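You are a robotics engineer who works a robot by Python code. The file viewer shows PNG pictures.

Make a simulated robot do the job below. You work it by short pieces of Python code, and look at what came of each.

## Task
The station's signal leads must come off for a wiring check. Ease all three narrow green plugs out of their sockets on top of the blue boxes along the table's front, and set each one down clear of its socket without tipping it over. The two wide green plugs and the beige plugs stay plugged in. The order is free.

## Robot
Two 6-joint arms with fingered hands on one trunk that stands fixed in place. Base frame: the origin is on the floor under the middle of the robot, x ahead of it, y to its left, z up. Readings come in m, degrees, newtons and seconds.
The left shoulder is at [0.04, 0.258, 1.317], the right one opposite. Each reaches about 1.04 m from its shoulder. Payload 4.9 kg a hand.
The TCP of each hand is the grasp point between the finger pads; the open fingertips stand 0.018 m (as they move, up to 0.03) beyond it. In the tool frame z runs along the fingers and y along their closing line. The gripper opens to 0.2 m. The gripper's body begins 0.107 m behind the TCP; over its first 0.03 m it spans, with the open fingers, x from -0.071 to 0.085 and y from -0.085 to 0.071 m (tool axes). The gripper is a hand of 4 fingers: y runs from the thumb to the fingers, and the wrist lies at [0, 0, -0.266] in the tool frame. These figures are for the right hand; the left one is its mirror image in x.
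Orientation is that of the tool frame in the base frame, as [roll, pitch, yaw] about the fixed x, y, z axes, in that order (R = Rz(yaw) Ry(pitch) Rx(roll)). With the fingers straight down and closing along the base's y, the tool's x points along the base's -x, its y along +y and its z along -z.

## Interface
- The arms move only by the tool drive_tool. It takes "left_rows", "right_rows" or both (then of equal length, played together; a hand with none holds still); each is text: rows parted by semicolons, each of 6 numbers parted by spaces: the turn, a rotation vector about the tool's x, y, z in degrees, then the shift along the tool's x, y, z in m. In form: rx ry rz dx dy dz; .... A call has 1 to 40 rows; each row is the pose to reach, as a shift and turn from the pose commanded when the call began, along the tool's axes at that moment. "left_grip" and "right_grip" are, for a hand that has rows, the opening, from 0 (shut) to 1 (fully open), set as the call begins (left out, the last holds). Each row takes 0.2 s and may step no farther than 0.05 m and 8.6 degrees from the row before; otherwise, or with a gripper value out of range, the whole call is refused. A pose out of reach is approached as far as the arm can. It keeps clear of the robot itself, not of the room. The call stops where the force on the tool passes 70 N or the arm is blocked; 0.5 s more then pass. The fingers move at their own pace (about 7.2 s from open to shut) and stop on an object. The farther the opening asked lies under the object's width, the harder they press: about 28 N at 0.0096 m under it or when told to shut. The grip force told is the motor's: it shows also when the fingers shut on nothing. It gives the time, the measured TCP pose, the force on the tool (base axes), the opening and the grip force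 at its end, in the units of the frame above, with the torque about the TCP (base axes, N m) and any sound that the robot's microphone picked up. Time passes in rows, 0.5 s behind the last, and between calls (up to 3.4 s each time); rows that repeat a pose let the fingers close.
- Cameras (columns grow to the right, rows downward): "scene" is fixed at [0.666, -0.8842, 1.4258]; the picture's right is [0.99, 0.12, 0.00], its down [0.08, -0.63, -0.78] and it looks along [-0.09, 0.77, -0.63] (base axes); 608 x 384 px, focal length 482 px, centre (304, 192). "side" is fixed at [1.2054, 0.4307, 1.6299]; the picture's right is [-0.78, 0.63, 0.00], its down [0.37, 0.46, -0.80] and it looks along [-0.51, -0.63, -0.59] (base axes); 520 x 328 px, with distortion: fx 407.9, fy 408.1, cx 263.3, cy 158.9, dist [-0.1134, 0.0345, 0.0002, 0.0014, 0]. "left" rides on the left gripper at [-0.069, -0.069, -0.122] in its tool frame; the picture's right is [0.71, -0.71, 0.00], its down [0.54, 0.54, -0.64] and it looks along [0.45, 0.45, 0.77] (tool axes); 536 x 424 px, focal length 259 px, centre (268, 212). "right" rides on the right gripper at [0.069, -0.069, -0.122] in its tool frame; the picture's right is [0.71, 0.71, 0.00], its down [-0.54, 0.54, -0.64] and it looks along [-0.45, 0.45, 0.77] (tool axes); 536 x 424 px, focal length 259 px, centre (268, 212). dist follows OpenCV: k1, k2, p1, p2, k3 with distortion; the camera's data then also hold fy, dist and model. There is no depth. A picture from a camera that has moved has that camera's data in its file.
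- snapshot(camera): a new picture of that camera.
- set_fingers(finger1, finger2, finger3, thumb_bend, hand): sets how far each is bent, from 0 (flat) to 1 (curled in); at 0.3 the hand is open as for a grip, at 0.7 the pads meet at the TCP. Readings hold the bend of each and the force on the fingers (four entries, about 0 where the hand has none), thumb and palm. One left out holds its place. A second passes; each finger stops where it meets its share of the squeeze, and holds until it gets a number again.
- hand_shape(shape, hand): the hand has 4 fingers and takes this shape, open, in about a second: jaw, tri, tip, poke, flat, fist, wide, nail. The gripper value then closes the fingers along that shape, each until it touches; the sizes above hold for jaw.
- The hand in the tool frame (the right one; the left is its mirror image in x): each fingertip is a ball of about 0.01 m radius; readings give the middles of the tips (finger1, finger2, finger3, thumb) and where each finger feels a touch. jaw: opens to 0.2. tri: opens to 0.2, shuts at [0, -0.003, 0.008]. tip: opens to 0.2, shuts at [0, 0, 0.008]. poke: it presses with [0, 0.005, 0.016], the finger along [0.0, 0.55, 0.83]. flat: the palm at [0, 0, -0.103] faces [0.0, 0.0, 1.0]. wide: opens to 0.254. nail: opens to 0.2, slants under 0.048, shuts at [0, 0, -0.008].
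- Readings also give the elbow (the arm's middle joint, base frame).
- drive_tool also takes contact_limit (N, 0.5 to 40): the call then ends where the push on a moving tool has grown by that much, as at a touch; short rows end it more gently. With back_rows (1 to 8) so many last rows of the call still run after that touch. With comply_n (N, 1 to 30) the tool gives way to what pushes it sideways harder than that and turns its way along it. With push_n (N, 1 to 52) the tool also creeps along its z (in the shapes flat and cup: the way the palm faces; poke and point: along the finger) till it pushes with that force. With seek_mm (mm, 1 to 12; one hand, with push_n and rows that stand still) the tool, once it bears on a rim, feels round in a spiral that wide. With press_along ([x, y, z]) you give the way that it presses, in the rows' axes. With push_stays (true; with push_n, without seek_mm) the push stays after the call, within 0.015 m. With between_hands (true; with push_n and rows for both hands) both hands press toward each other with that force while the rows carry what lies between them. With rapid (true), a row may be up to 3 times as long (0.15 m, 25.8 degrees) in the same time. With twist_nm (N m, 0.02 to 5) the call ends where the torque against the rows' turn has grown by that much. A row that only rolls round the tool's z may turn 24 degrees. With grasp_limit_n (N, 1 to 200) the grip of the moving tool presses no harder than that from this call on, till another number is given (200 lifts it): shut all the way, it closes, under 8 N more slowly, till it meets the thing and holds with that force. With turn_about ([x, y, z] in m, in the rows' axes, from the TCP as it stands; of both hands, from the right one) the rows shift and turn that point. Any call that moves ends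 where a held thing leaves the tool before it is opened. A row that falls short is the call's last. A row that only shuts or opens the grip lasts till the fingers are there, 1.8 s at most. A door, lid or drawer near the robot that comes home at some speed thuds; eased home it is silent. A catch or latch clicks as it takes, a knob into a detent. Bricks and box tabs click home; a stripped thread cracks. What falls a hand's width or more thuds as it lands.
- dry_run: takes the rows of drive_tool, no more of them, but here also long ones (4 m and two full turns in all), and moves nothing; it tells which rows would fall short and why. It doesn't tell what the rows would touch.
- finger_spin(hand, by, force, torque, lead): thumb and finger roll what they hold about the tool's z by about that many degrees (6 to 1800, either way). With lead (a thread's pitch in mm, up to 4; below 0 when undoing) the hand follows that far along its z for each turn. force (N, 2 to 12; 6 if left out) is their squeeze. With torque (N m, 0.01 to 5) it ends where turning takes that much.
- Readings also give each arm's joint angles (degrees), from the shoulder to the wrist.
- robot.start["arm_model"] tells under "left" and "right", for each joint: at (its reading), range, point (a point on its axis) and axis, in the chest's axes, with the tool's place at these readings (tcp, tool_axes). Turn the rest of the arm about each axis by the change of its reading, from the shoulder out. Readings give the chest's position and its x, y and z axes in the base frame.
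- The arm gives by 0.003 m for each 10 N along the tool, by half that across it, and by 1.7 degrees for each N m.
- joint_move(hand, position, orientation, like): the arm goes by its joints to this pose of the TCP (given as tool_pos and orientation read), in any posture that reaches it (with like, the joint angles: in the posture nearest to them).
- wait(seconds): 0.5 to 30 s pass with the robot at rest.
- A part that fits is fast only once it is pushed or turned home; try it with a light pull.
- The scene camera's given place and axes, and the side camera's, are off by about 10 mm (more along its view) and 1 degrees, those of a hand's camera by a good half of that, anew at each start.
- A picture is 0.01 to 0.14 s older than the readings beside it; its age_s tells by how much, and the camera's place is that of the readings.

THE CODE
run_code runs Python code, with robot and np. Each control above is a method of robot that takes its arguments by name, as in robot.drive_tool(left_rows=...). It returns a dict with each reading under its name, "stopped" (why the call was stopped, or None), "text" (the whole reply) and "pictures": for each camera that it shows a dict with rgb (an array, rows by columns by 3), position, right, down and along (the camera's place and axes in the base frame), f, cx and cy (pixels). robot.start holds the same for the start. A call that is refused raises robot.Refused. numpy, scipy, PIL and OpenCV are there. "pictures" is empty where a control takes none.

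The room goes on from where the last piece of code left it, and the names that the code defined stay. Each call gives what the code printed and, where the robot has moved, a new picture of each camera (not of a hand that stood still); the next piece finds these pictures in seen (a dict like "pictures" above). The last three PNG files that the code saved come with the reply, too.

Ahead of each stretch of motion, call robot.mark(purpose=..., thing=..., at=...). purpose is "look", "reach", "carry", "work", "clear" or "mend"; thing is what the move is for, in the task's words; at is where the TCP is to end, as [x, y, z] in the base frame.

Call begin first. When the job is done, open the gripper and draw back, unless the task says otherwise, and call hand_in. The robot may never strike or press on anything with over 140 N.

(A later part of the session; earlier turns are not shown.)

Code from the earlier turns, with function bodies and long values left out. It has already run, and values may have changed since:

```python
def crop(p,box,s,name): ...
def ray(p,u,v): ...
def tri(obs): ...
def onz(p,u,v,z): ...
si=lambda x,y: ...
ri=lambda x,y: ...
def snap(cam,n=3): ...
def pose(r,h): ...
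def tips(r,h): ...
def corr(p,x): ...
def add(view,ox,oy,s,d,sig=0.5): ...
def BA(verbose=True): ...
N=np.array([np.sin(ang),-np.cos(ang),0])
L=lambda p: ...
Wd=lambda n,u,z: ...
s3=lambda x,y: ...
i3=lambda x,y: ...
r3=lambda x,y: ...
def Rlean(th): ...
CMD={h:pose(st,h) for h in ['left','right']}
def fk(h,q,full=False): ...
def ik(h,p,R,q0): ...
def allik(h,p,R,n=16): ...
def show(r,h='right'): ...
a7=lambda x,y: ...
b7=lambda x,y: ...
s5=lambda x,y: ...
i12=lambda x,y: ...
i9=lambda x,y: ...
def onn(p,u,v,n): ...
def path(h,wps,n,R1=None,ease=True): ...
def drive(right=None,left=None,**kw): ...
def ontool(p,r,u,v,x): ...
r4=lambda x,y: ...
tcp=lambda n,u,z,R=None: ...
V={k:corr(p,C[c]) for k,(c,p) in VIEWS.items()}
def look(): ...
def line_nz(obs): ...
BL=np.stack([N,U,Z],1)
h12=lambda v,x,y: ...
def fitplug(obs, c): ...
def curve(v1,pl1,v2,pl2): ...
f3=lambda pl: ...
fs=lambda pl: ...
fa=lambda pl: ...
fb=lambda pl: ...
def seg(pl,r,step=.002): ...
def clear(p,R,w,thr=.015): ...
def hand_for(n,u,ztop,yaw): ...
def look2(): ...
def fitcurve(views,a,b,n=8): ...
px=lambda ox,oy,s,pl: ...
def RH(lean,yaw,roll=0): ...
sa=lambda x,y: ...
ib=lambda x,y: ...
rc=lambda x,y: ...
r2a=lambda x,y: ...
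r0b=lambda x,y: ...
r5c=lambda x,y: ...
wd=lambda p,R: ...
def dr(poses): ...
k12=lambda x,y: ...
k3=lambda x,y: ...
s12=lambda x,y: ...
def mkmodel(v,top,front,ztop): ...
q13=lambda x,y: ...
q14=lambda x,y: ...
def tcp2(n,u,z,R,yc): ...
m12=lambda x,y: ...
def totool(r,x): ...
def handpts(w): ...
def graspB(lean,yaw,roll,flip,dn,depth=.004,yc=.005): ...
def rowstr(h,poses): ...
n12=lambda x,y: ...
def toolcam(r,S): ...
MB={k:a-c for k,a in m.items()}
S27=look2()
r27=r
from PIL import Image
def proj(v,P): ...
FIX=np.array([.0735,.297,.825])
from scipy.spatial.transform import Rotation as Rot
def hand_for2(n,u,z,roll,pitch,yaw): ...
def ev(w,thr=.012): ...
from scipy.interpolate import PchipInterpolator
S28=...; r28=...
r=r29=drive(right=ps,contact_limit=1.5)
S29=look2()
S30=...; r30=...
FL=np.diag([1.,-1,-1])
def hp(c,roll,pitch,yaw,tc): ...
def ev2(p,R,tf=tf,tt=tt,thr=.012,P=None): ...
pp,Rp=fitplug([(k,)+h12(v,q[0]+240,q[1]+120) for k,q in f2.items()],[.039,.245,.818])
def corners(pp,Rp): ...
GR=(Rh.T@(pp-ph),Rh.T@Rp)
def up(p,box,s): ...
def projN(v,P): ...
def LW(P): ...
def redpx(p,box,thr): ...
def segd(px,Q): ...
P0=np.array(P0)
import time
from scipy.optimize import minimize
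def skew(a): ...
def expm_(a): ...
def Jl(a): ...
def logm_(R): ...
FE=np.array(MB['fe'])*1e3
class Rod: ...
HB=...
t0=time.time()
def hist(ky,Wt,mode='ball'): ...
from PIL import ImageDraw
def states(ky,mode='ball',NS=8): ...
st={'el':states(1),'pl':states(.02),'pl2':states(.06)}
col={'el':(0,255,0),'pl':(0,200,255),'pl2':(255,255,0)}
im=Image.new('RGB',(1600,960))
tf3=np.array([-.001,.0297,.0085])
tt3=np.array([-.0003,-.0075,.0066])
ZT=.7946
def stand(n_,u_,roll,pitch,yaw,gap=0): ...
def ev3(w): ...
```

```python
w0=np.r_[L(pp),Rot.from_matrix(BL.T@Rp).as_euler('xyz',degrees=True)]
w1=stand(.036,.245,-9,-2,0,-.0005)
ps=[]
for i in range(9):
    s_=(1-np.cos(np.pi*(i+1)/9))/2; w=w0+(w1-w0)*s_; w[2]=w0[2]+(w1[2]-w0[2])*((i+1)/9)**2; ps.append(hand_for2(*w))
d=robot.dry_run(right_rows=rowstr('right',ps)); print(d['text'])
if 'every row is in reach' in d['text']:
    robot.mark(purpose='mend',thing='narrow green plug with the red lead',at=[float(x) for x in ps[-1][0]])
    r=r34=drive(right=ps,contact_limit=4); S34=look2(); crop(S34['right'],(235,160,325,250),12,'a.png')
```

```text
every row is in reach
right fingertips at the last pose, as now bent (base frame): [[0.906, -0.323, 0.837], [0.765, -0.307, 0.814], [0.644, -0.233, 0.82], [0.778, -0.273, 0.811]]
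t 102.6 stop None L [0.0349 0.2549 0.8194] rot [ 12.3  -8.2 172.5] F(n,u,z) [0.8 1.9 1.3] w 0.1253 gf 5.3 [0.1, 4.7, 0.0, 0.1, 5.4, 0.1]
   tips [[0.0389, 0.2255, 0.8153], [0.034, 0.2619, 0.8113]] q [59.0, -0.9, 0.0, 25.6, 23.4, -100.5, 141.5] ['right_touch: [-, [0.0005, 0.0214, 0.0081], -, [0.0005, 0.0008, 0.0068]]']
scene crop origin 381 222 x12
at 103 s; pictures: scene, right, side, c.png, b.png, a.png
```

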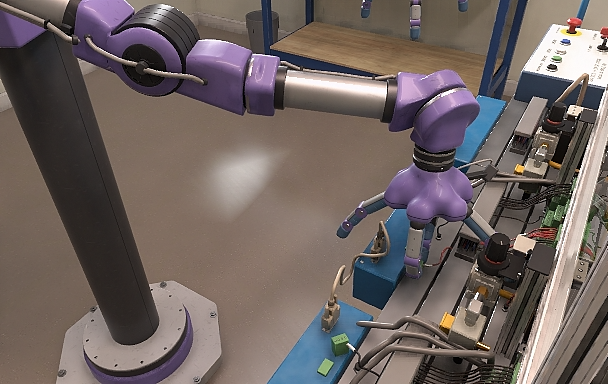

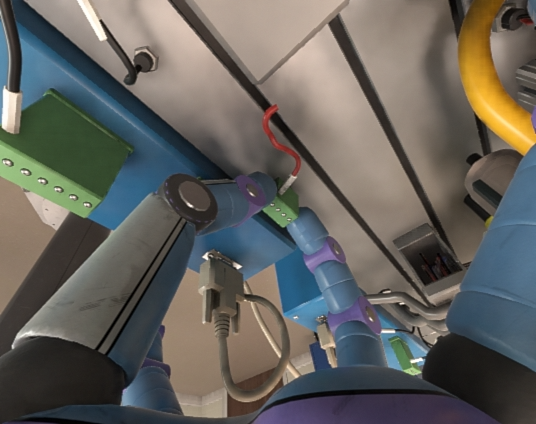

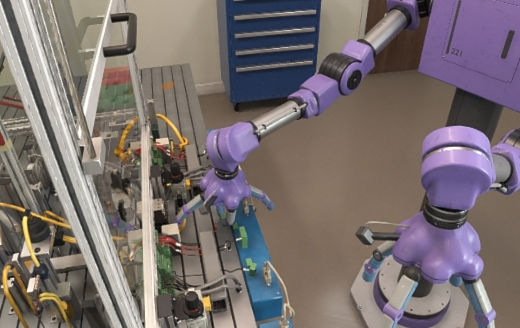

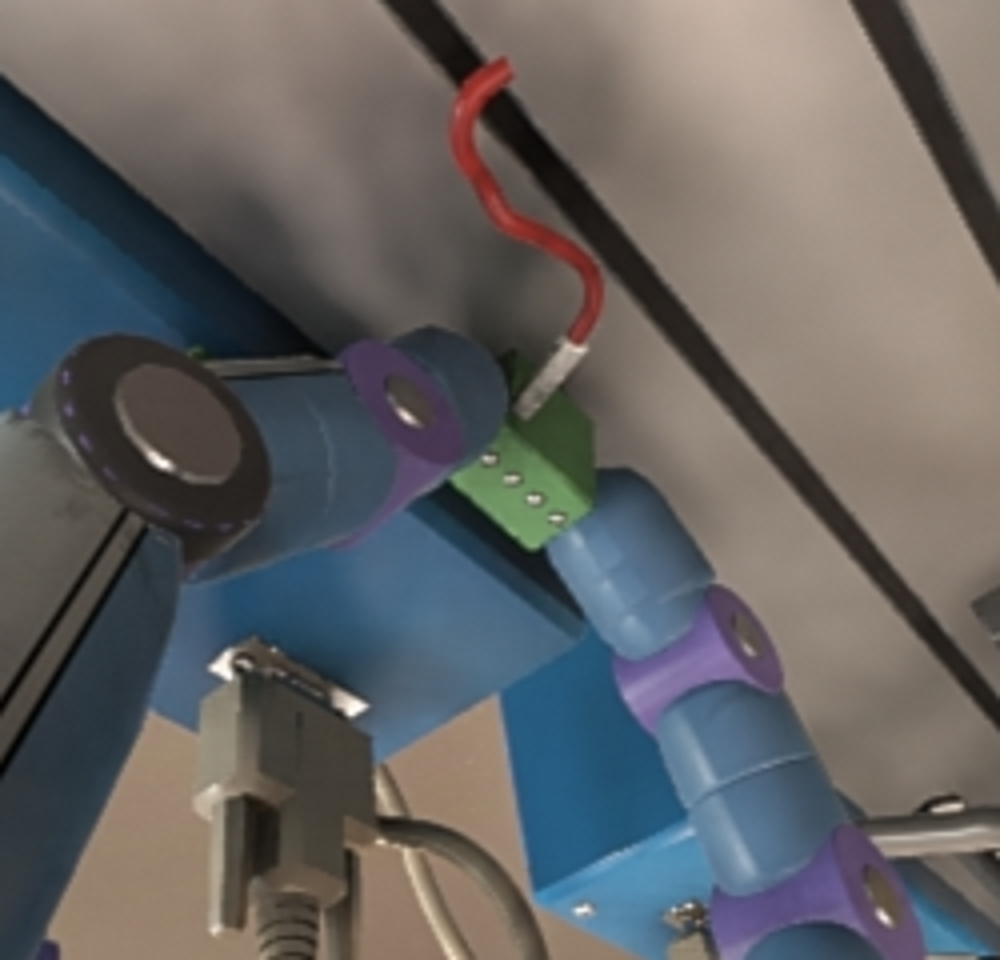

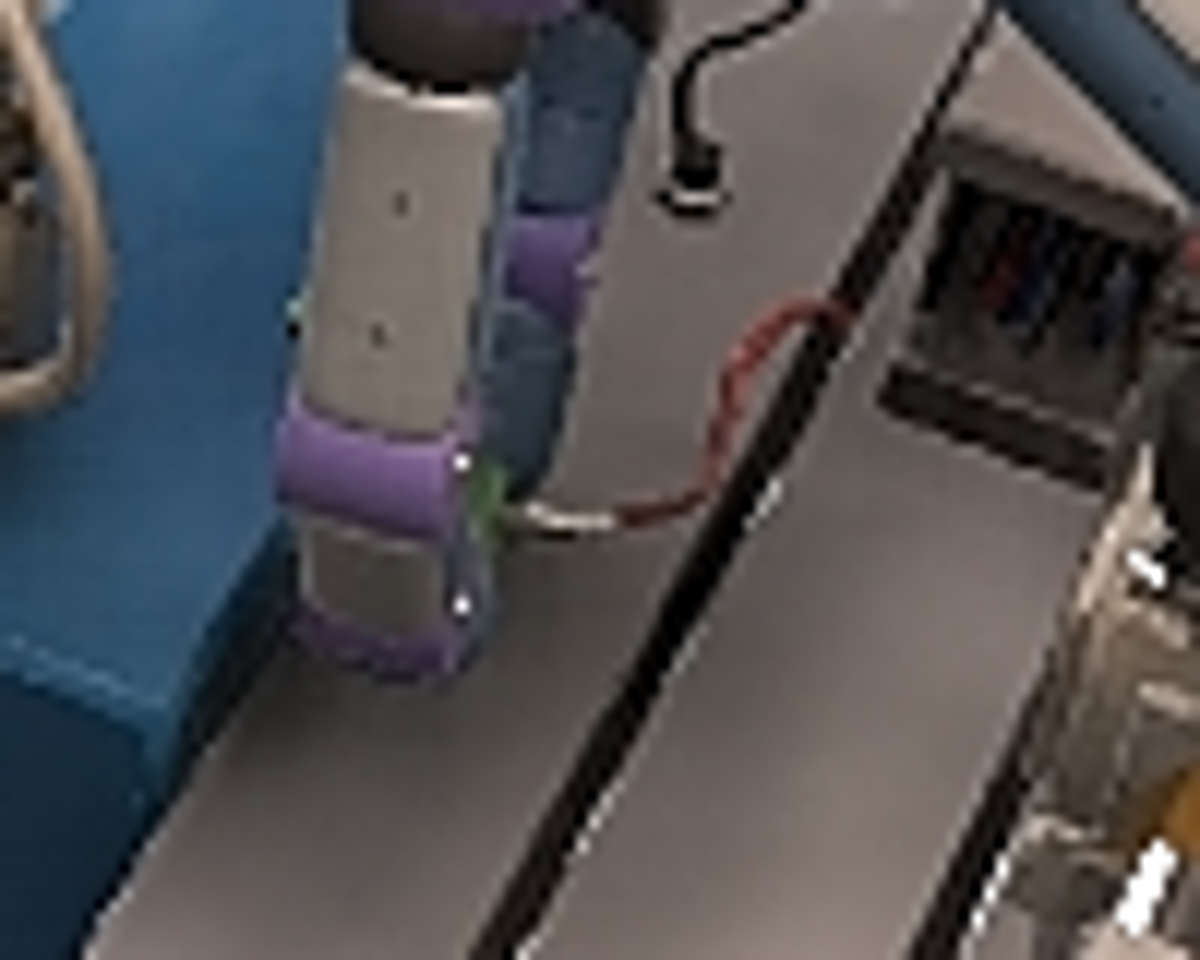

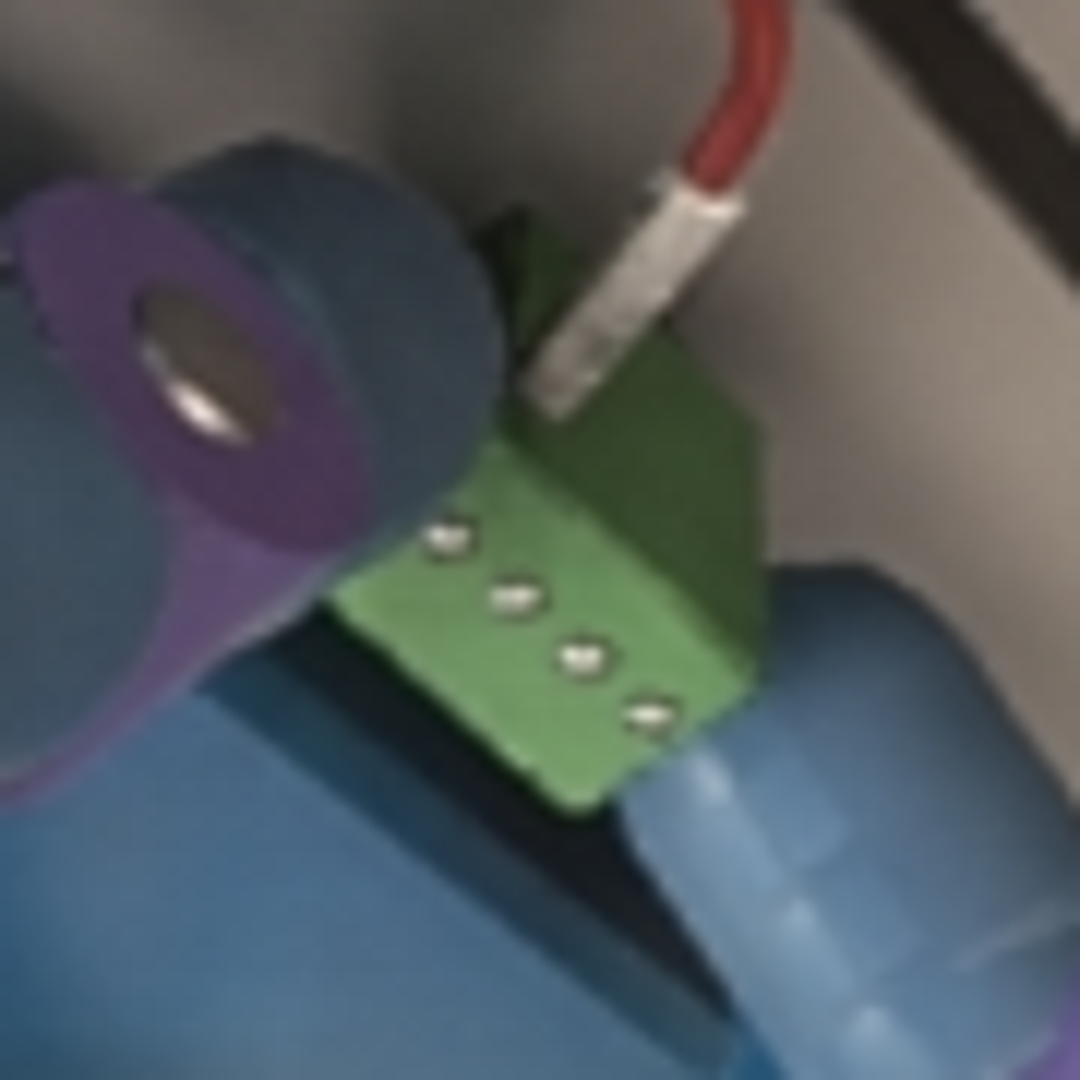

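```python
v=toolcam(r34,S34)
f2={'s3':(448,538),'s2':(516,597),'s1':(583,657),'s0':(648,714),'tf1':(325,597),'tf0':(577,822),'tb1':(503,435),'tb0':(762,682),'bb1':(520,200),'bb0':(762,425),'fe':(705,185)}
pp,Rp=fitplug([(k,)+h12(v,q[0]+240,q[1]+120) for k,q in f2.items()],[.039,.245,.818])
print(corners(pp,Rp)); fe=L(pp+Rp@np.array(MB['fe'])); print(fe,np.linalg.norm(fe-FIX))
print(r34['right_ft_force'],r34['right_ft_torque'],r34['right_fingertips'],r34['right_bend'])
```

```text
top centre [0.037  0.2466 0.8192] euler n,u,z [-9.9 -5.3  6.2] off [0. 0.] rms 0.3447014672871584
[[0.0335 0.2318 0.7975]
 [0.0317 0.2524 0.7939]
 [0.0474 0.2333 0.7988]
 [0.0455 0.2539 0.7952]]
[0.0584 0.2599 0.8146] 0.04139413953964871
[1.5, 1.4, 1.3] [-0.03, 0.02, 0.02] [[0.1386, 0.0, -0.0103], [0.0003, 0.029, 0.0074], [-0.139, 0.0003, -0.0088], [-0.0006, -0.0079, 0.0073]] [0.1, 0.63, 0.1, 0.7]
at 103 s; pictures: none, as the robot has not moved
```

```python
p0,R0=CMD['right']
ps=[(p0+(N*.004+np.array([0,0,-.0007]))*s_,R0) for s_ in (.2,.55,.85,1)]
ev2(*ps[-1],tf3,tt3)
r=r35=drive(right=ps); S35=look2(); crop(S35['right'],(235,160,325,250),12,'a.png')
```

```text
tcp [0.0391 0.2539 0.8194] {'near-white': 9.7, 'near-hose': 11.8} f2 [ -2.7 -20.8  -1.5] 0.8144 th [  2.4  14.2 -13.4] 0.812 [ 64.  -1.   0.  15.  21. -95. 140.] 0.0
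t 103.6 stop None L [0.0397 0.2528 0.8189] rot [ 12.4  -8.5 172.4] F(n,u,z) [-0.6  1.   2.7] w 0.1253 gf 5.5 [0.0, 5.0, 0.0, 0.1, 5.4, 0.1]
   tips [[0.0436, 0.2234, 0.8149], [0.0388, 0.2597, 0.8107]] q [61.6, -0.7, 0.0, 20.6, 22.1, -97.4, 140.3] ['right_touch: [-, [0.001, 0.0213, 0.0078], -, [0.0002, -0.0005, 0.0069]]']
scene crop origin 383 223 x12
at 104 s; pictures: scene, right, side, c.png, b.png, a.png
```

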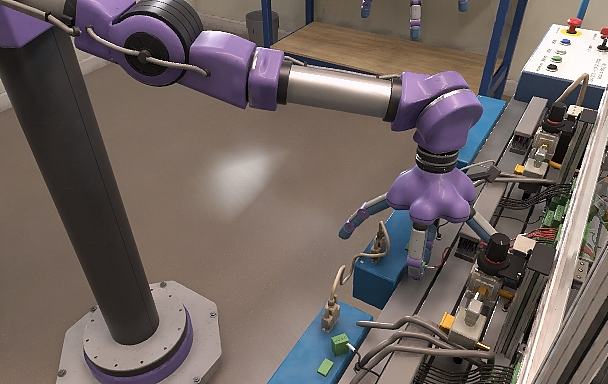

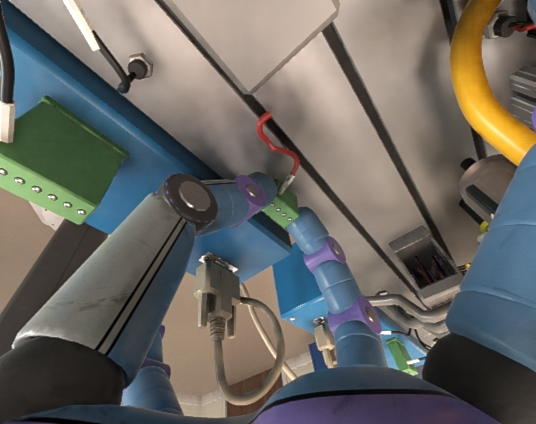

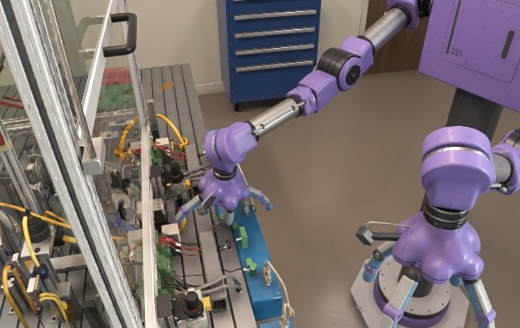

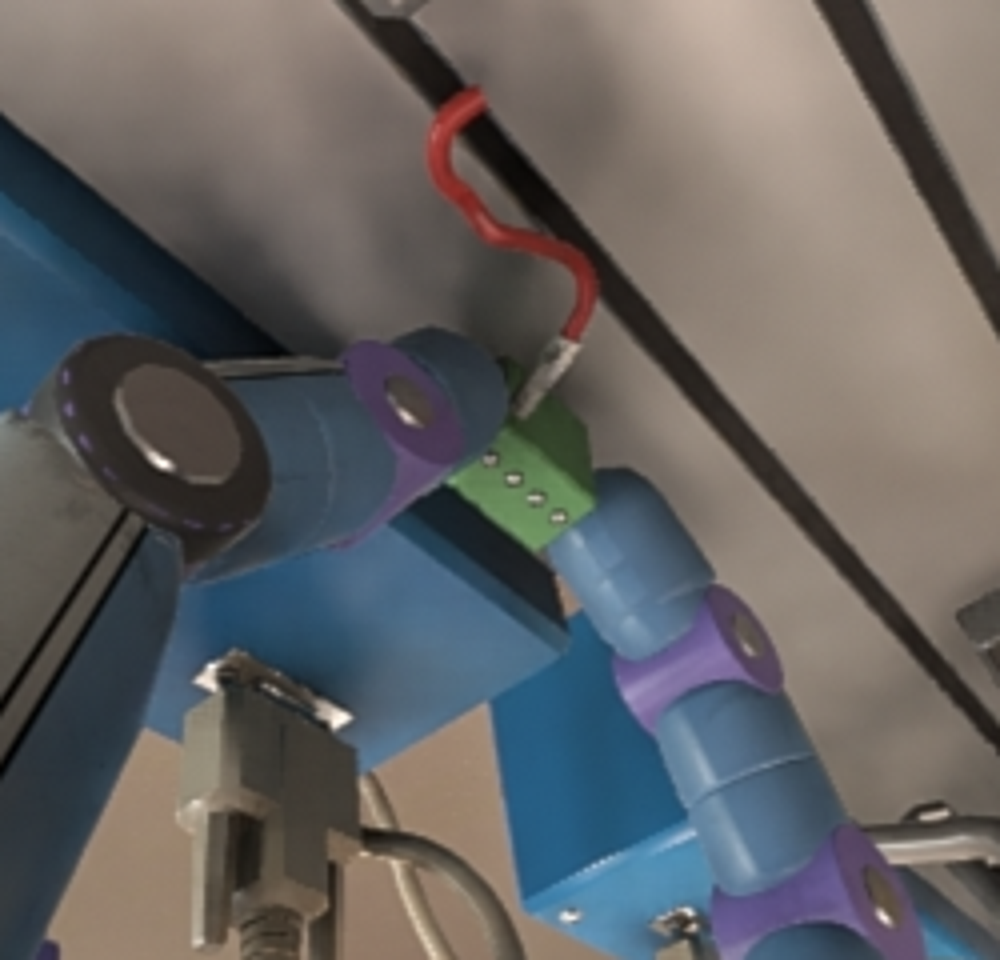

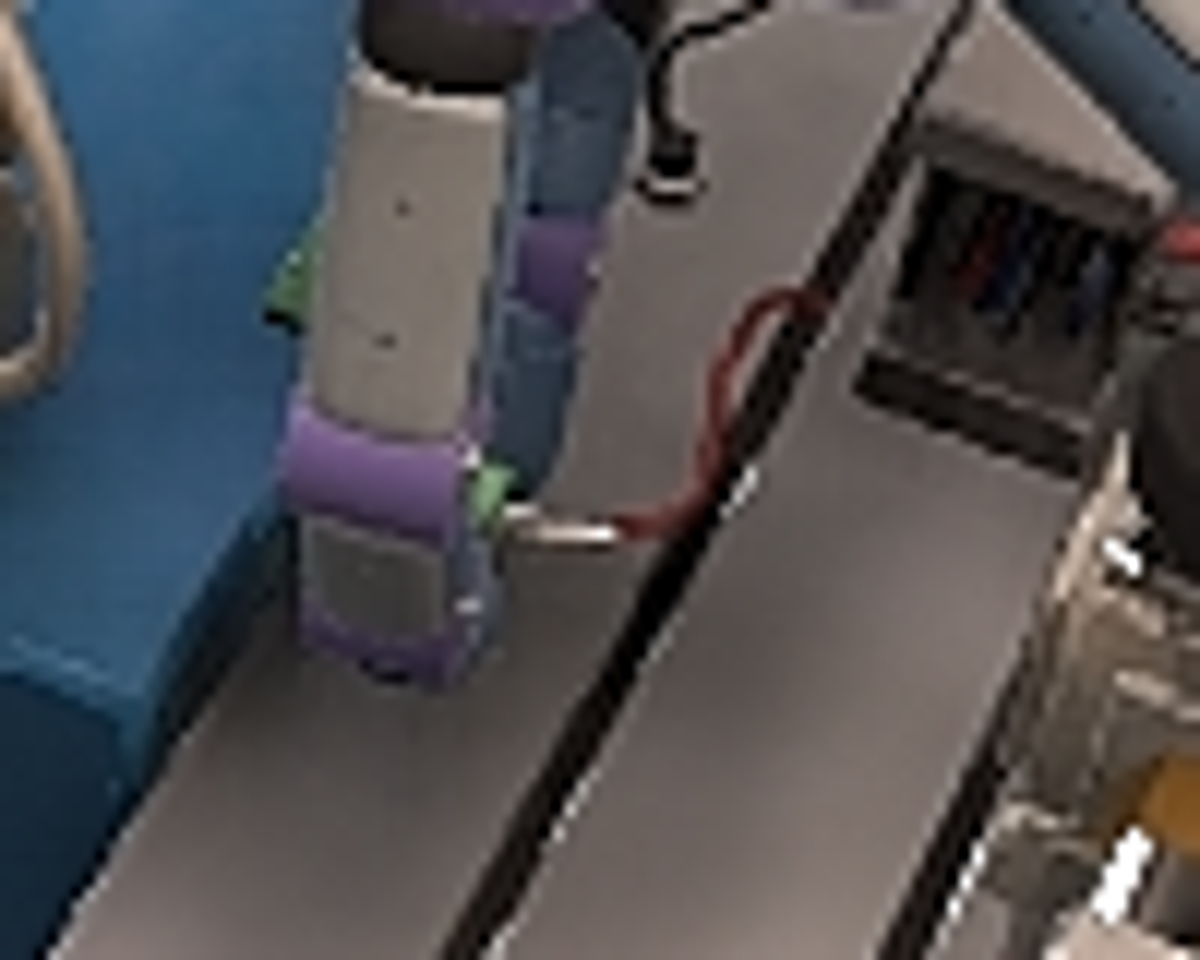

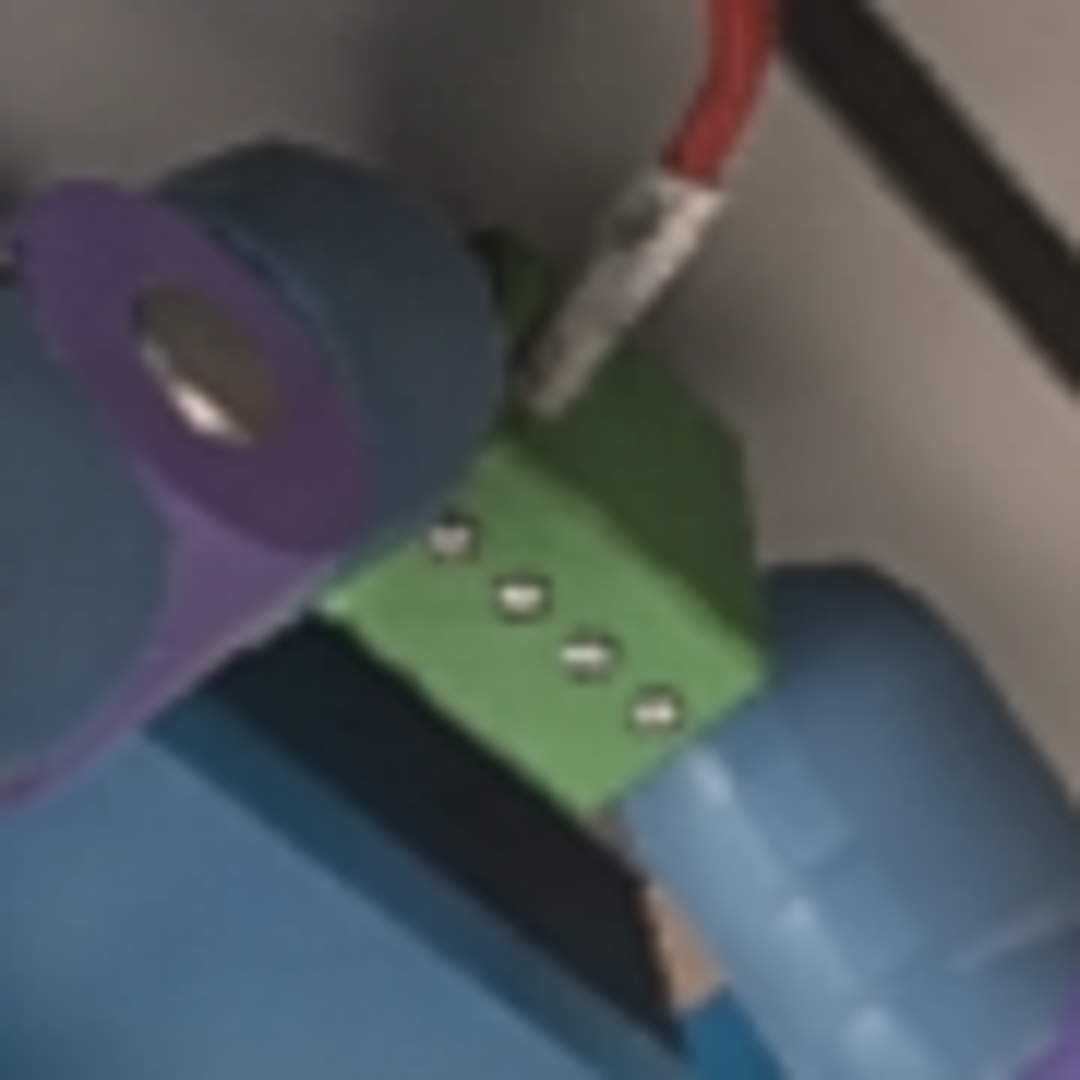

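```python
v=toolcam(r35,S35)
f2={'s3':(450,538),'s2':(520,597),'s1':(588,655),'s0':(655,712),'tf1':(318,602),'tf0':(585,820),'tb1':(505,437),'tb0':(772,672),'bb1':(495,222),'bb0':(740,435),'fe':(688,178)}
pp,Rp=fitplug([(k,)+h12(v,q[0]+240,q[1]+120) for k,q in f2.items()],[.039,.245,.818])
robot.mark(purpose='clear',thing='narrow green plug with the red lead',at=[float(x) for x in Wd(-.12,.30,1.0)])
r=r36=robot.set_fingers(finger2=.58,thumb_bend=.675,hand='right')
print('\n'.join(l for l in r['text'].split('\n') if not l.startswith('left') and not l.startswith('chest')))
S36=look2(); crop(S36['right'],(235,160,325,250),12,'a.png')
```

```text
top centre [0.0414 0.2431 0.8174] euler n,u,z [-10.   -0.9   6.8] off [0. 0.] rms 0.24968149131484005
clock: 104.6
right_tool_pos: [0.7787, -0.282, 0.8181]
right_orientation: [173.6, -3.4, -18.8]
right_ft_force: [0.5, -1.3, 0.2]
right_mean force: [-0.02, 0.16, 0.59]
right_ft_torque: [-0.02, 0.01, 0.01]
right_grip_width: 0.1263
right_gripper_force: 0.1
right_shape: fingers
right_bend: [0.1, 0.57, 0.1, 0.67]
right_finger forces: [0.0, 0.0, 0.1, 0.0, 0.0, 0.1]
right_fingertips: [[0.1386, 0.0, -0.0103], [0.0005, 0.0422, 0.0085], [-0.139, 0.0003, -0.0088], [0.0005, -0.0183, 0.0085]]
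right_joint angles: [61.5, -0.7, 0.0, 20.6, 22.1, -97.4, 140.3]
right_elbow: [0.381, -0.2498, 1.1653]
scene crop origin 383 223 x12
at 105 s; pictures: scene, side, c.png, b.png, a.png
```

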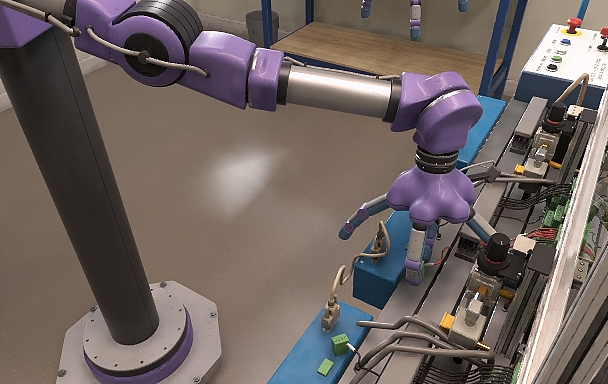

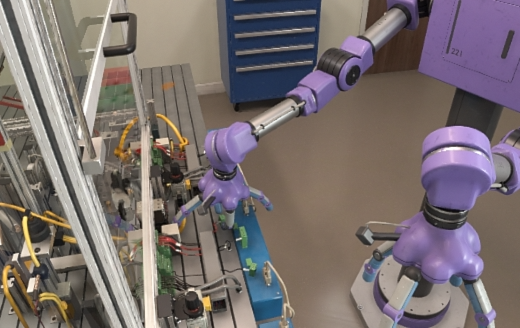

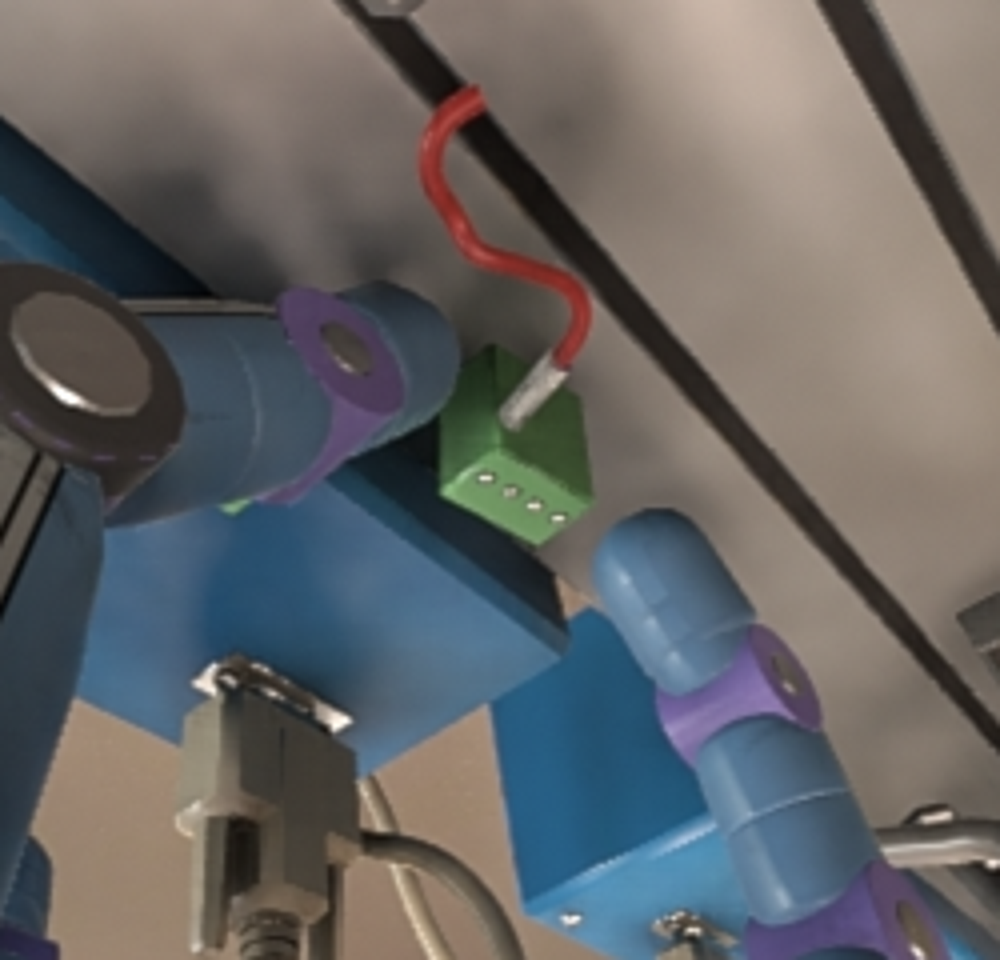

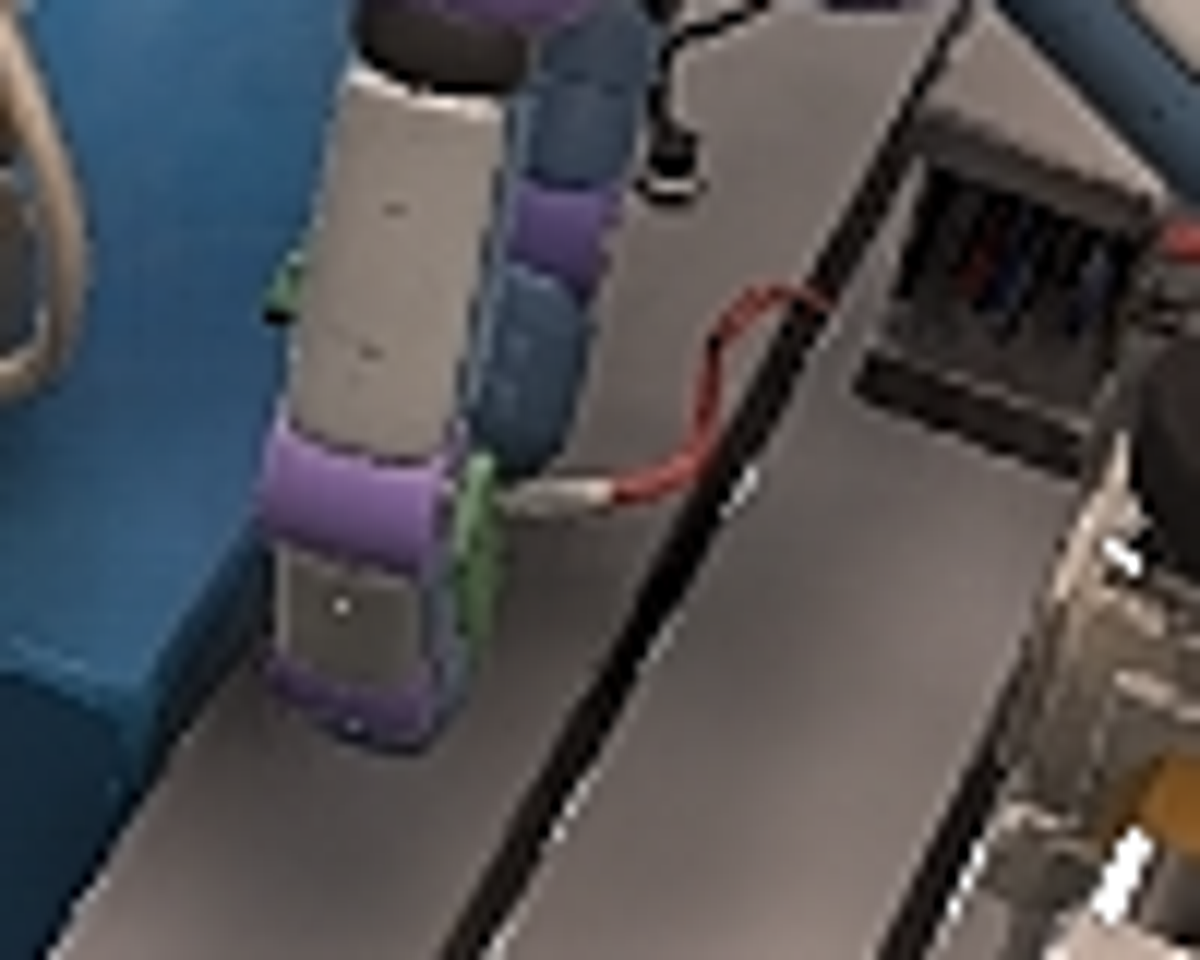

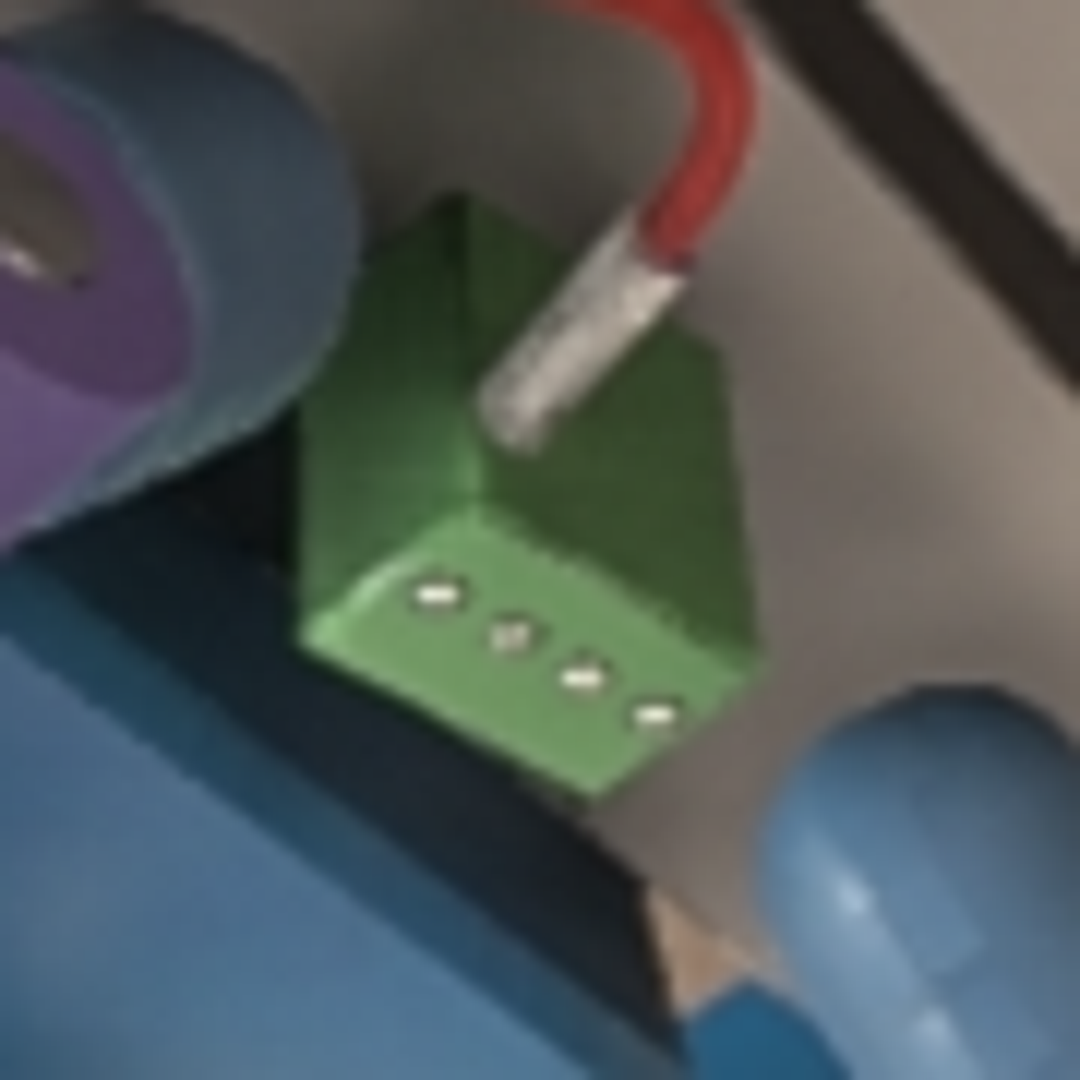

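```python
v=toolcam(r36,S36)
f2={'s3':(437,594),'s2':(511,636),'s1':(582,678),'s0':(654,714),'tf1':(297,645),'tf0':(592,803),'tb1':(480,497),'tb0':(766,667),'bb1':(465,188),'bb0':(722,355),'fe':(660,253)}
ppB,RpB=fitplug([(k,)+h12(v,q[0]+240,q[1]+120) for k,q in f2.items()],[.039,.245,.818])
print('tilt',np.degrees(np.arccos(RpB[2,2]))); print(corners(ppB,RpB)); print('held',corners(pp,Rp))
print(pose(r35,'right')[0],pose(r36,'right')[0])
print('dist to seat',L(ppB)-[.008,.280,.839])
```

```text
top centre [0.04   0.2433 0.8187] euler n,u,z [  1.6 -10.   10.6] off [0. 0.] rms 0.2253899795964656
tilt 10.10988582228609
[[0.0391 0.2331 0.7943]
 [0.0351 0.2537 0.7949]
 [0.0526 0.2357 0.7967]
 [0.0487 0.2563 0.7973]]
held [[0.0364 0.2281 0.7962]
 [0.034  0.2486 0.7925]
 [0.0503 0.2297 0.7964]
 [0.0479 0.2503 0.7928]]
[ 0.7796 -0.282   0.8189] [ 0.7787 -0.282   0.8181]
dist to seat [ 0.032  -0.0367 -0.0203]
at 105 s; pictures: none, as the robot has not moved
```

```python
ph,Rh=pose(r36,'right'); CMD['right']=(ph.copy(),Rh.copy())
c0=L(ph); e0=Rot.from_matrix(BL.T@Rh@FL).as_euler('xyz',degrees=True); print(c0,e0)
WW=np.array([np.r_[c0,e0],[.038,.255,.845,-6.4,-4,6],[.034,.259,.885,-5.5,-5,5.5],[.022,.264,.93,-4,-6,5.5],[-.005,.268,.968,-2,-7,6]])
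pc=PchipInterpolator([0,.17,.43,.72,1],WW)
ps1=[]
for i in range(10):
    s_=(1-np.cos(np.pi*(i+1)/10))/2*.7+.3*(i+1)/10; w=pc(s_); ps1.append(hp(w[:3],*w[3:],[0,0,0])); ev2(*ps1[-1],np.array([0,.042,.0085]),np.array([0,-.018,.0085]))
w1=WW[-1]; w2=np.array([-.15,.28,1.04,0,-8,10])
ps2=[]
for i in range(10):
    s_=(1-np.cos(np.pi*(i+1)/10))/2*.7+.3*(i+1)/10; w=w1+(w2-w1)*s_; ps2.append(hp(w[:3],*w[3:],[0,0,0])); ev2(*ps2[-1],np.array([0,.11,.0085]),np.array([0,-.11,.0085]),thr=.03)
print(robot.dry_run(right_rows=rowstr('right',ps1+ps2))['text'])
```

```text
[0.0389 0.2524 0.8181] [-6.4 -3.4  6.4]
tcp [0.0388 0.2531 0.8256] {'near-white': 10.7} f2 [ -1.8 -32.6   4.4] 0.8219 th [ 1.9 26.6 -4.7] 0.8152 [  61.   -1.    0.   24.   23. -100.  141.] 0.0
tcp [0.0383 0.2543 0.8382] {'near-white': 10.2} f2 [  0.  -31.   16.9] 0.8345 th [ 3.9 28.2  7.7] 0.8278 [  59.   -1.    0.   28.   25. -104.  143.] 0.0
tcp [0.0374 0.256  0.855 ] {'near-white': 10.0} f2 [  2.2 -28.7  33.3] 0.8511 th [ 6.4 30.5 24.3] 0.8446 [  57.   -1.    0.   34.   27. -108.  145.] 0.0
tcp [0.0354 0.2579 0.8745] {} f2 [  3.8 -25.8  52.5] 0.8703 th [ 8.4 33.4 43.8] 0.8643 [  56.   -1.    0.   39.   29. -113.  148.] 0.0
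tcp [0.0321 0.2602 0.896 ] {} f2 [  4.7 -22.4  73.5] 0.8913 th [ 9.4 36.9 65.5] 0.8859 [  55.   -1.    0.   44.   32. -118.  150.] 0.0
tcp [0.0264 0.2626 0.9177] {} f2 [  3.4 -18.2  95.2] 0.9126 th [ 8.3 41.1 88. ] 0.9079 [  54.   -2.    0.   50.   36. -124.  153.] 0.0
tcp [0.019  0.2647 0.9366] {} f2 [ -0.1 -14.3 114.3] 0.9308 th [  4.8  45.2 107.8] 0.927 [  52.   -2.    0.   55.   39. -128.  156.] 0.0
tcp [0.0095 0.2663 0.9514] {} f2 [ -6.4 -10.4 129.8] 0.9452 th [ -1.5  49.1 124.2] 0.9421 [  51.   -2.    0.   59.   42. -133.  158.] 0.0
tcp [0.0007 0.2674 0.962 ] {} f2 [-12.7  -7.4 141.1] 0.9553 th [ -8.   52.2 136.1] 0.9528 [  50.   -3.    0.   63.   45. -137.  161.] 0.0
tcp [-0.005  0.268  0.968] {} f2 [-16.9  -5.5 147.7] 0.961 th [-12.3  54.1 143.1] 0.9589 [  49.   -3.    0.   65.   47. -139.  162.] 0.0
tcp [-0.0118  0.2686  0.9714] {} f2 [-27.7 -71.2 157.1] 0.9666 th [-11.5 147.6 140.7] 0.9593 [  48.   -3.    0.   67.   48. -141.  164.] 0.0
tcp [-0.0234  0.2695  0.9771] {} f2 [-37.2 -68.  164.2] 0.972 th [-22.1 151.  148.6] 0.9654 [  47.   -4.    0.   71.   50. -145.  166.] 0.0
tcp [-0.039   0.2708  0.9849] {} f2 [-49.9 -63.6 173.7] 0.9794 th [-36.3 155.5 159.3] 0.9735 [  45.   -5.    0.   75.   54. -150.  170.] 0.0
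tcp [-0.0575  0.2723  0.9941] {} f2 [-65.  -58.4 185.1] 0.9881 th [-53.3 160.9 171.9] 0.9832 [  43.   -6.    0.   79.   56. -154.  172.] 6.5323
tcp [-0.0775  0.274   1.004 ] {} f2 [-81.3 -52.8 197.4] 0.9975 th [-71.6 166.7 185.6] 0.9937 [  40.   -8.    0.   85.   55. -156.  172.] 17.2019
tcp [-0.0975  0.2757  1.0139] {} f2 [-97.6 -47.1 209.6] 1.0069 th [-90.  172.5 199.3] 1.0041 [  38.  -11.    0.   90.   53. -159.  172.] 26.0869
tcp [-0.116   0.2772  1.0231] {} f2 [-112.7  -41.9  221. ] 1.0156 th [-107.   177.9  212. ] 1.0138 [  35.  -14.    0.   94.   51. -161.  172.] 32.4282
tcp [-0.1316  0.2785  1.0309] {} f2 [-125.4  -37.4  230.5] 1.0229 th [-121.2  182.4  222.7] 1.022 [  33.  -17.    0.   98.   49. -163.  172.] 36.2431
tcp [-0.1432  0.2794  1.0366] {} f2 [-134.8  -34.2  237.6] 1.0284 th [-131.8  185.7  230.6] 1.028 [  32.  -19.    0.  100.   48. -164.  172.] 38.4633
tcp [-0.15  0.28  1.04] {} f2 [-140.4  -32.2  241.8] 1.0316 th [-138.1  187.7  235.2] 1.0316 [  31.  -20.    0.  101.   47. -164.  172.] 40.0676
right hand would fall short: row 14, 15, 16, 17, 18, 19, 20 (row 14: joint 6 at its end (1 is at the shoulder); short by 0.011 m and 0.0 degrees; no clear posture reaches the last pose from here; it does with the tool turned by [29.0, -8.0, 4.0] degrees about the base axes)
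right fingertips at the last pose, as now bent (base frame): [[0.751, -0.212, 1.069], [0.61, -0.217, 1.032], [0.486, -0.139, 1.03], [0.626, -0.159, 1.032]]
at 105 s; pictures: scene, side
```

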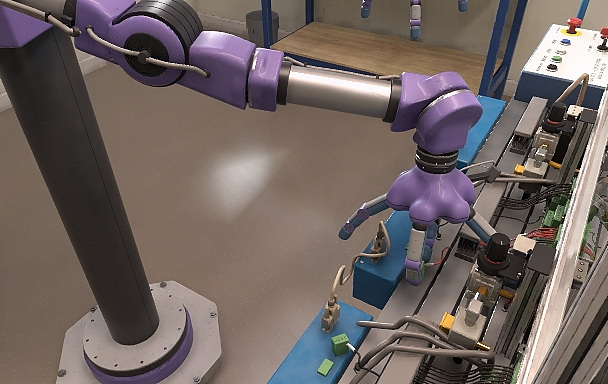

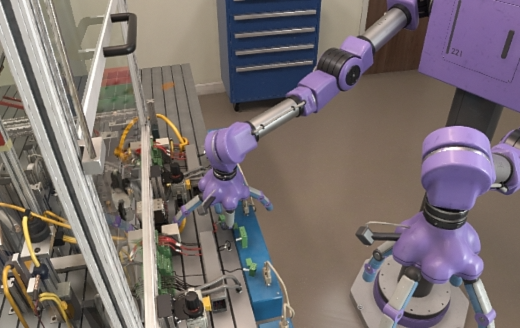

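```python
w2=np.array([-.125,.26,1.025,0,-12,33])
ps2=[]
for i in range(12):
    s_=(1-np.cos(np.pi*(i+1)/12))/2*.7+.3*(i+1)/12; w=w1+(w2-w1)*s_; ps2.append(hp(w[:3],*w[3:],[0,0,0]))
for i in (0,3,7,11): ev2(*ps2[i],np.array([0,.11,.0085]),np.array([0,-.11,.0085]),thr=.03)
d=robot.dry_run(right_rows=rowstr('right',ps1+ps2))['text']; print(d)
if 'every row is in reach' in d:
    robot.mark(purpose='clear',thing='narrow green plug with the red lead',at=[float(x) for x in ps2[-1][0]])
    r=r37=drive(right=ps1)
    S37={'right':robot.snapshot(camera='right')['pictures']['right']}
    if r['stopped'] is None:
        r=r38=drive(right=ps2,right_grip=1.0)
        S38={c:snap(c) for c in ('scene','side','right','left')}
        crop(S38['scene'],(300,130,500,384),5,'b.png'); crop(S38['side'],(190,120,310,320),6,'a.png'); crop(S37['right'],(0,0,536,424),2,'c.png')
```

```text
tcp [-0.0094  0.2677  0.9701] {} f2 [-24.3 -72.6 155.2] 0.9653 th [-11.  146.4 139.3] 0.958 [  48.   -3.    0.   67.   48. -140.  162.] 0.0
tcp [-0.038   0.2658  0.9837] {} f2 [-37.7 -68.8 170.4] 0.978 th [-48.5 150.7 160.5] 0.9725 [  44.   -4.    0.   77.   54. -149.  162.] 0.0
tcp [-0.092   0.2622  1.0093] {} f2 [-63.3 -57.6 198.9] 1.002 th [-119.3  155.2  200.7] 0.9999 [  37.   -6.    0.   93.   67. -164.  163.] 5.8077
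tcp [-0.125  0.26   1.025] {} f2 [-79.5 -48.2 216.4] 1.0167 th [-162.1  155.5  225.2] 1.0167 [  32.   -9.    0.  102.   66. -164.  155.] 23.1444
right hand would fall short: row 18, 19, 20, 21, 22 (row 18: joint 5 at its end (1 is at the shoulder); short by 0.009 m and 2.0 degrees; no clear posture reaches the last pose from here; it does with the tool turned by [12.0, -9.0, 2.0] degrees about the base axes)
right fingertips at the last pose, as now bent (base frame): [[0.767, -0.187, 1.064], [0.641, -0.246, 1.017], [0.497, -0.223, 1.005], [0.633, -0.186, 1.017]]
at 105 s; pictures: scene, side
```

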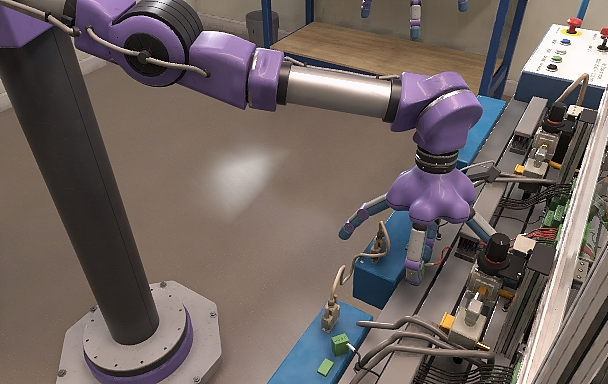

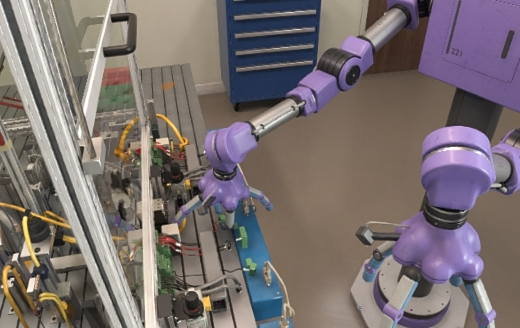

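```python
print([ (j['range']) for j in robot.start['arm_model']['right']['joints']] if 'joints' in robot.start['arm_model']['right'] else robot.start['arm_model']['right'].keys())
for w2 in [(-.08,.27,1.02,8,-20,25),(-.08,.27,1.02,12,-22,25),(-.07,.27,1.03,10,-22,20),(-.07,.28,1.03,6,-16,25),(-.06,.28,1.04,10,-20,20)]:
    w2=np.array(w2); print(w2,end=' '); ev2(*hp(w2[:3],*w2[3:],[0,0,0]),np.array([0,.11,.0085]),np.array([0,-.11,.0085]),thr=.08)
```

```text
dict_keys(['at', 'range', 'point', 'axis', 'slides', 'tcp', 'tool_axes'])
[ -0.08   0.27   1.02   8.   -20.    25.  ] tcp [-0.08  0.27  1.02] {} f2 [-46.2 -48.7 191.3] 0.9977 th [-104.6  160.8  224.9] 1.0265 [  33.   -1.    0.   99.   67. -147.  152.] 0.0
[ -0.08   0.27   1.02  12.   -22.    25.  ] tcp [-0.08  0.27  1.02] {} f2 [-44.4 -46.1 184.2] 0.9911 th [-106.1  159.5  232.3] 1.0335 [  32.    2.    0.  100.   70. -141.  150.] 0.0
[ -0.07   0.27   1.03  10.   -22.    20.  ] tcp [-0.07  0.27  1.03] {} f2 [-42.3 -51.7 197.6] 1.0045 th [-84.9 160.8 235.1] 1.0399 [  34.   -0.    0.  100.   64. -143.  154.] 0.0
[ -0.07   0.28   1.03   6.   -16.    25.  ] tcp [-0.07  0.28  1.03] {} f2 [-34.7 -41.8 202.4] 1.0108 th [-90.5 169.4 228.7] 1.0329 [  39.   -3.    0.   93.   69. -154.  158.] 0.0
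[ -0.06   0.28   1.04  10.   -20.    20.  ] tcp [-0.06  0.28  1.04] {} f2 [-30.  -43.7 205. ] 1.0142 th [-71.3 169.1 242.8] 1.0501 [  37.   -1.    0.   95.   66. -145.  156.] 0.0
at 105 s; pictures: none, as the robot has not moved
```

```python
print(robot.start['arm_model']['right']['range'])
w2=np.array([-.085,.27,1.03,9,-21,23])
ps2=[]
for i in range(10):
    s_=(1-np.cos(np.pi*(i+1)/10))/2*.7+.3*(i+1)/10; w=w1+(w2-w1)*s_; ps2.append(hp(w[:3],*w[3:],[0,0,0]))
d=robot.dry_run(right_rows=rowstr('right',ps1+ps2))['text']; print(d)
if 'every row is in reach' in d:
    robot.mark(purpose='clear',thing='narrow green plug with the red lead',at=[float(x) for x in ps2[-1][0]])
    r=r37=drive(right=ps1)
    S37={'right':snap('right',1)}
    if r['stopped'] is None:
        r=r38=drive(right=ps2,right_grip=1.0)
        S38={c:snap(c) for c in ('scene','side','right','left')}
        crop(S38['scene'],(300,130,500,384),5,'b.png'); crop(S38['side'],(190,120,310,320),6,'a.png'); crop(S37['right'],(0,0,536,424),2,'c.png')
```

```text
[[-66.0, 170.0], [-23.0, 147.0], [0.0, 0.0], [2.0, 144.0], [-164.0, 164.0], [-164.0, 164.0], [-172.0, 172.0]]
every row is in reach
right fingertips at the last pose, as now bent (base frame): [[0.801, -0.219, 1.089], [0.678, -0.253, 1.016], [0.542, -0.208, 0.989], [0.677, -0.194, 1.025]]
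t 107.2 stop None L [-0.0049  0.2692  0.9687] rot [  7.4  -1.5 173.7] F(n,u,z) [-0.4  0.5  0. ] w 0.1263 gf 0.0 [0.1, 0.0, 0.1, 0.0, 0.0, 0.1]
   tips [[0.0009, 0.2271, 0.9618], [-0.0052, 0.2873, 0.9597]] q [49.0, -2.9, 0.0, 65.4, 46.7, -139.3, 162.3] []
t 109.9 stop None L [-0.0851  0.2707  1.0312] rot [ -9.9  21.5 155.5] F(n,u,z) [-0.7  0.5  1.3] w 0.2 gf 0.1 [0.0, 0.0, 0.0, 0.1, 0.0, 0.0]
   tips [[-0.0351, 0.1756, 1.0081], [-0.1319, 0.3706, 1.04]] q [32.9, -1.3, 0.0, 101.3, 67.6, -147.9, 155.4] []
at 110 s; pictures: scene, right, side, b.png, a.png, c.png
```

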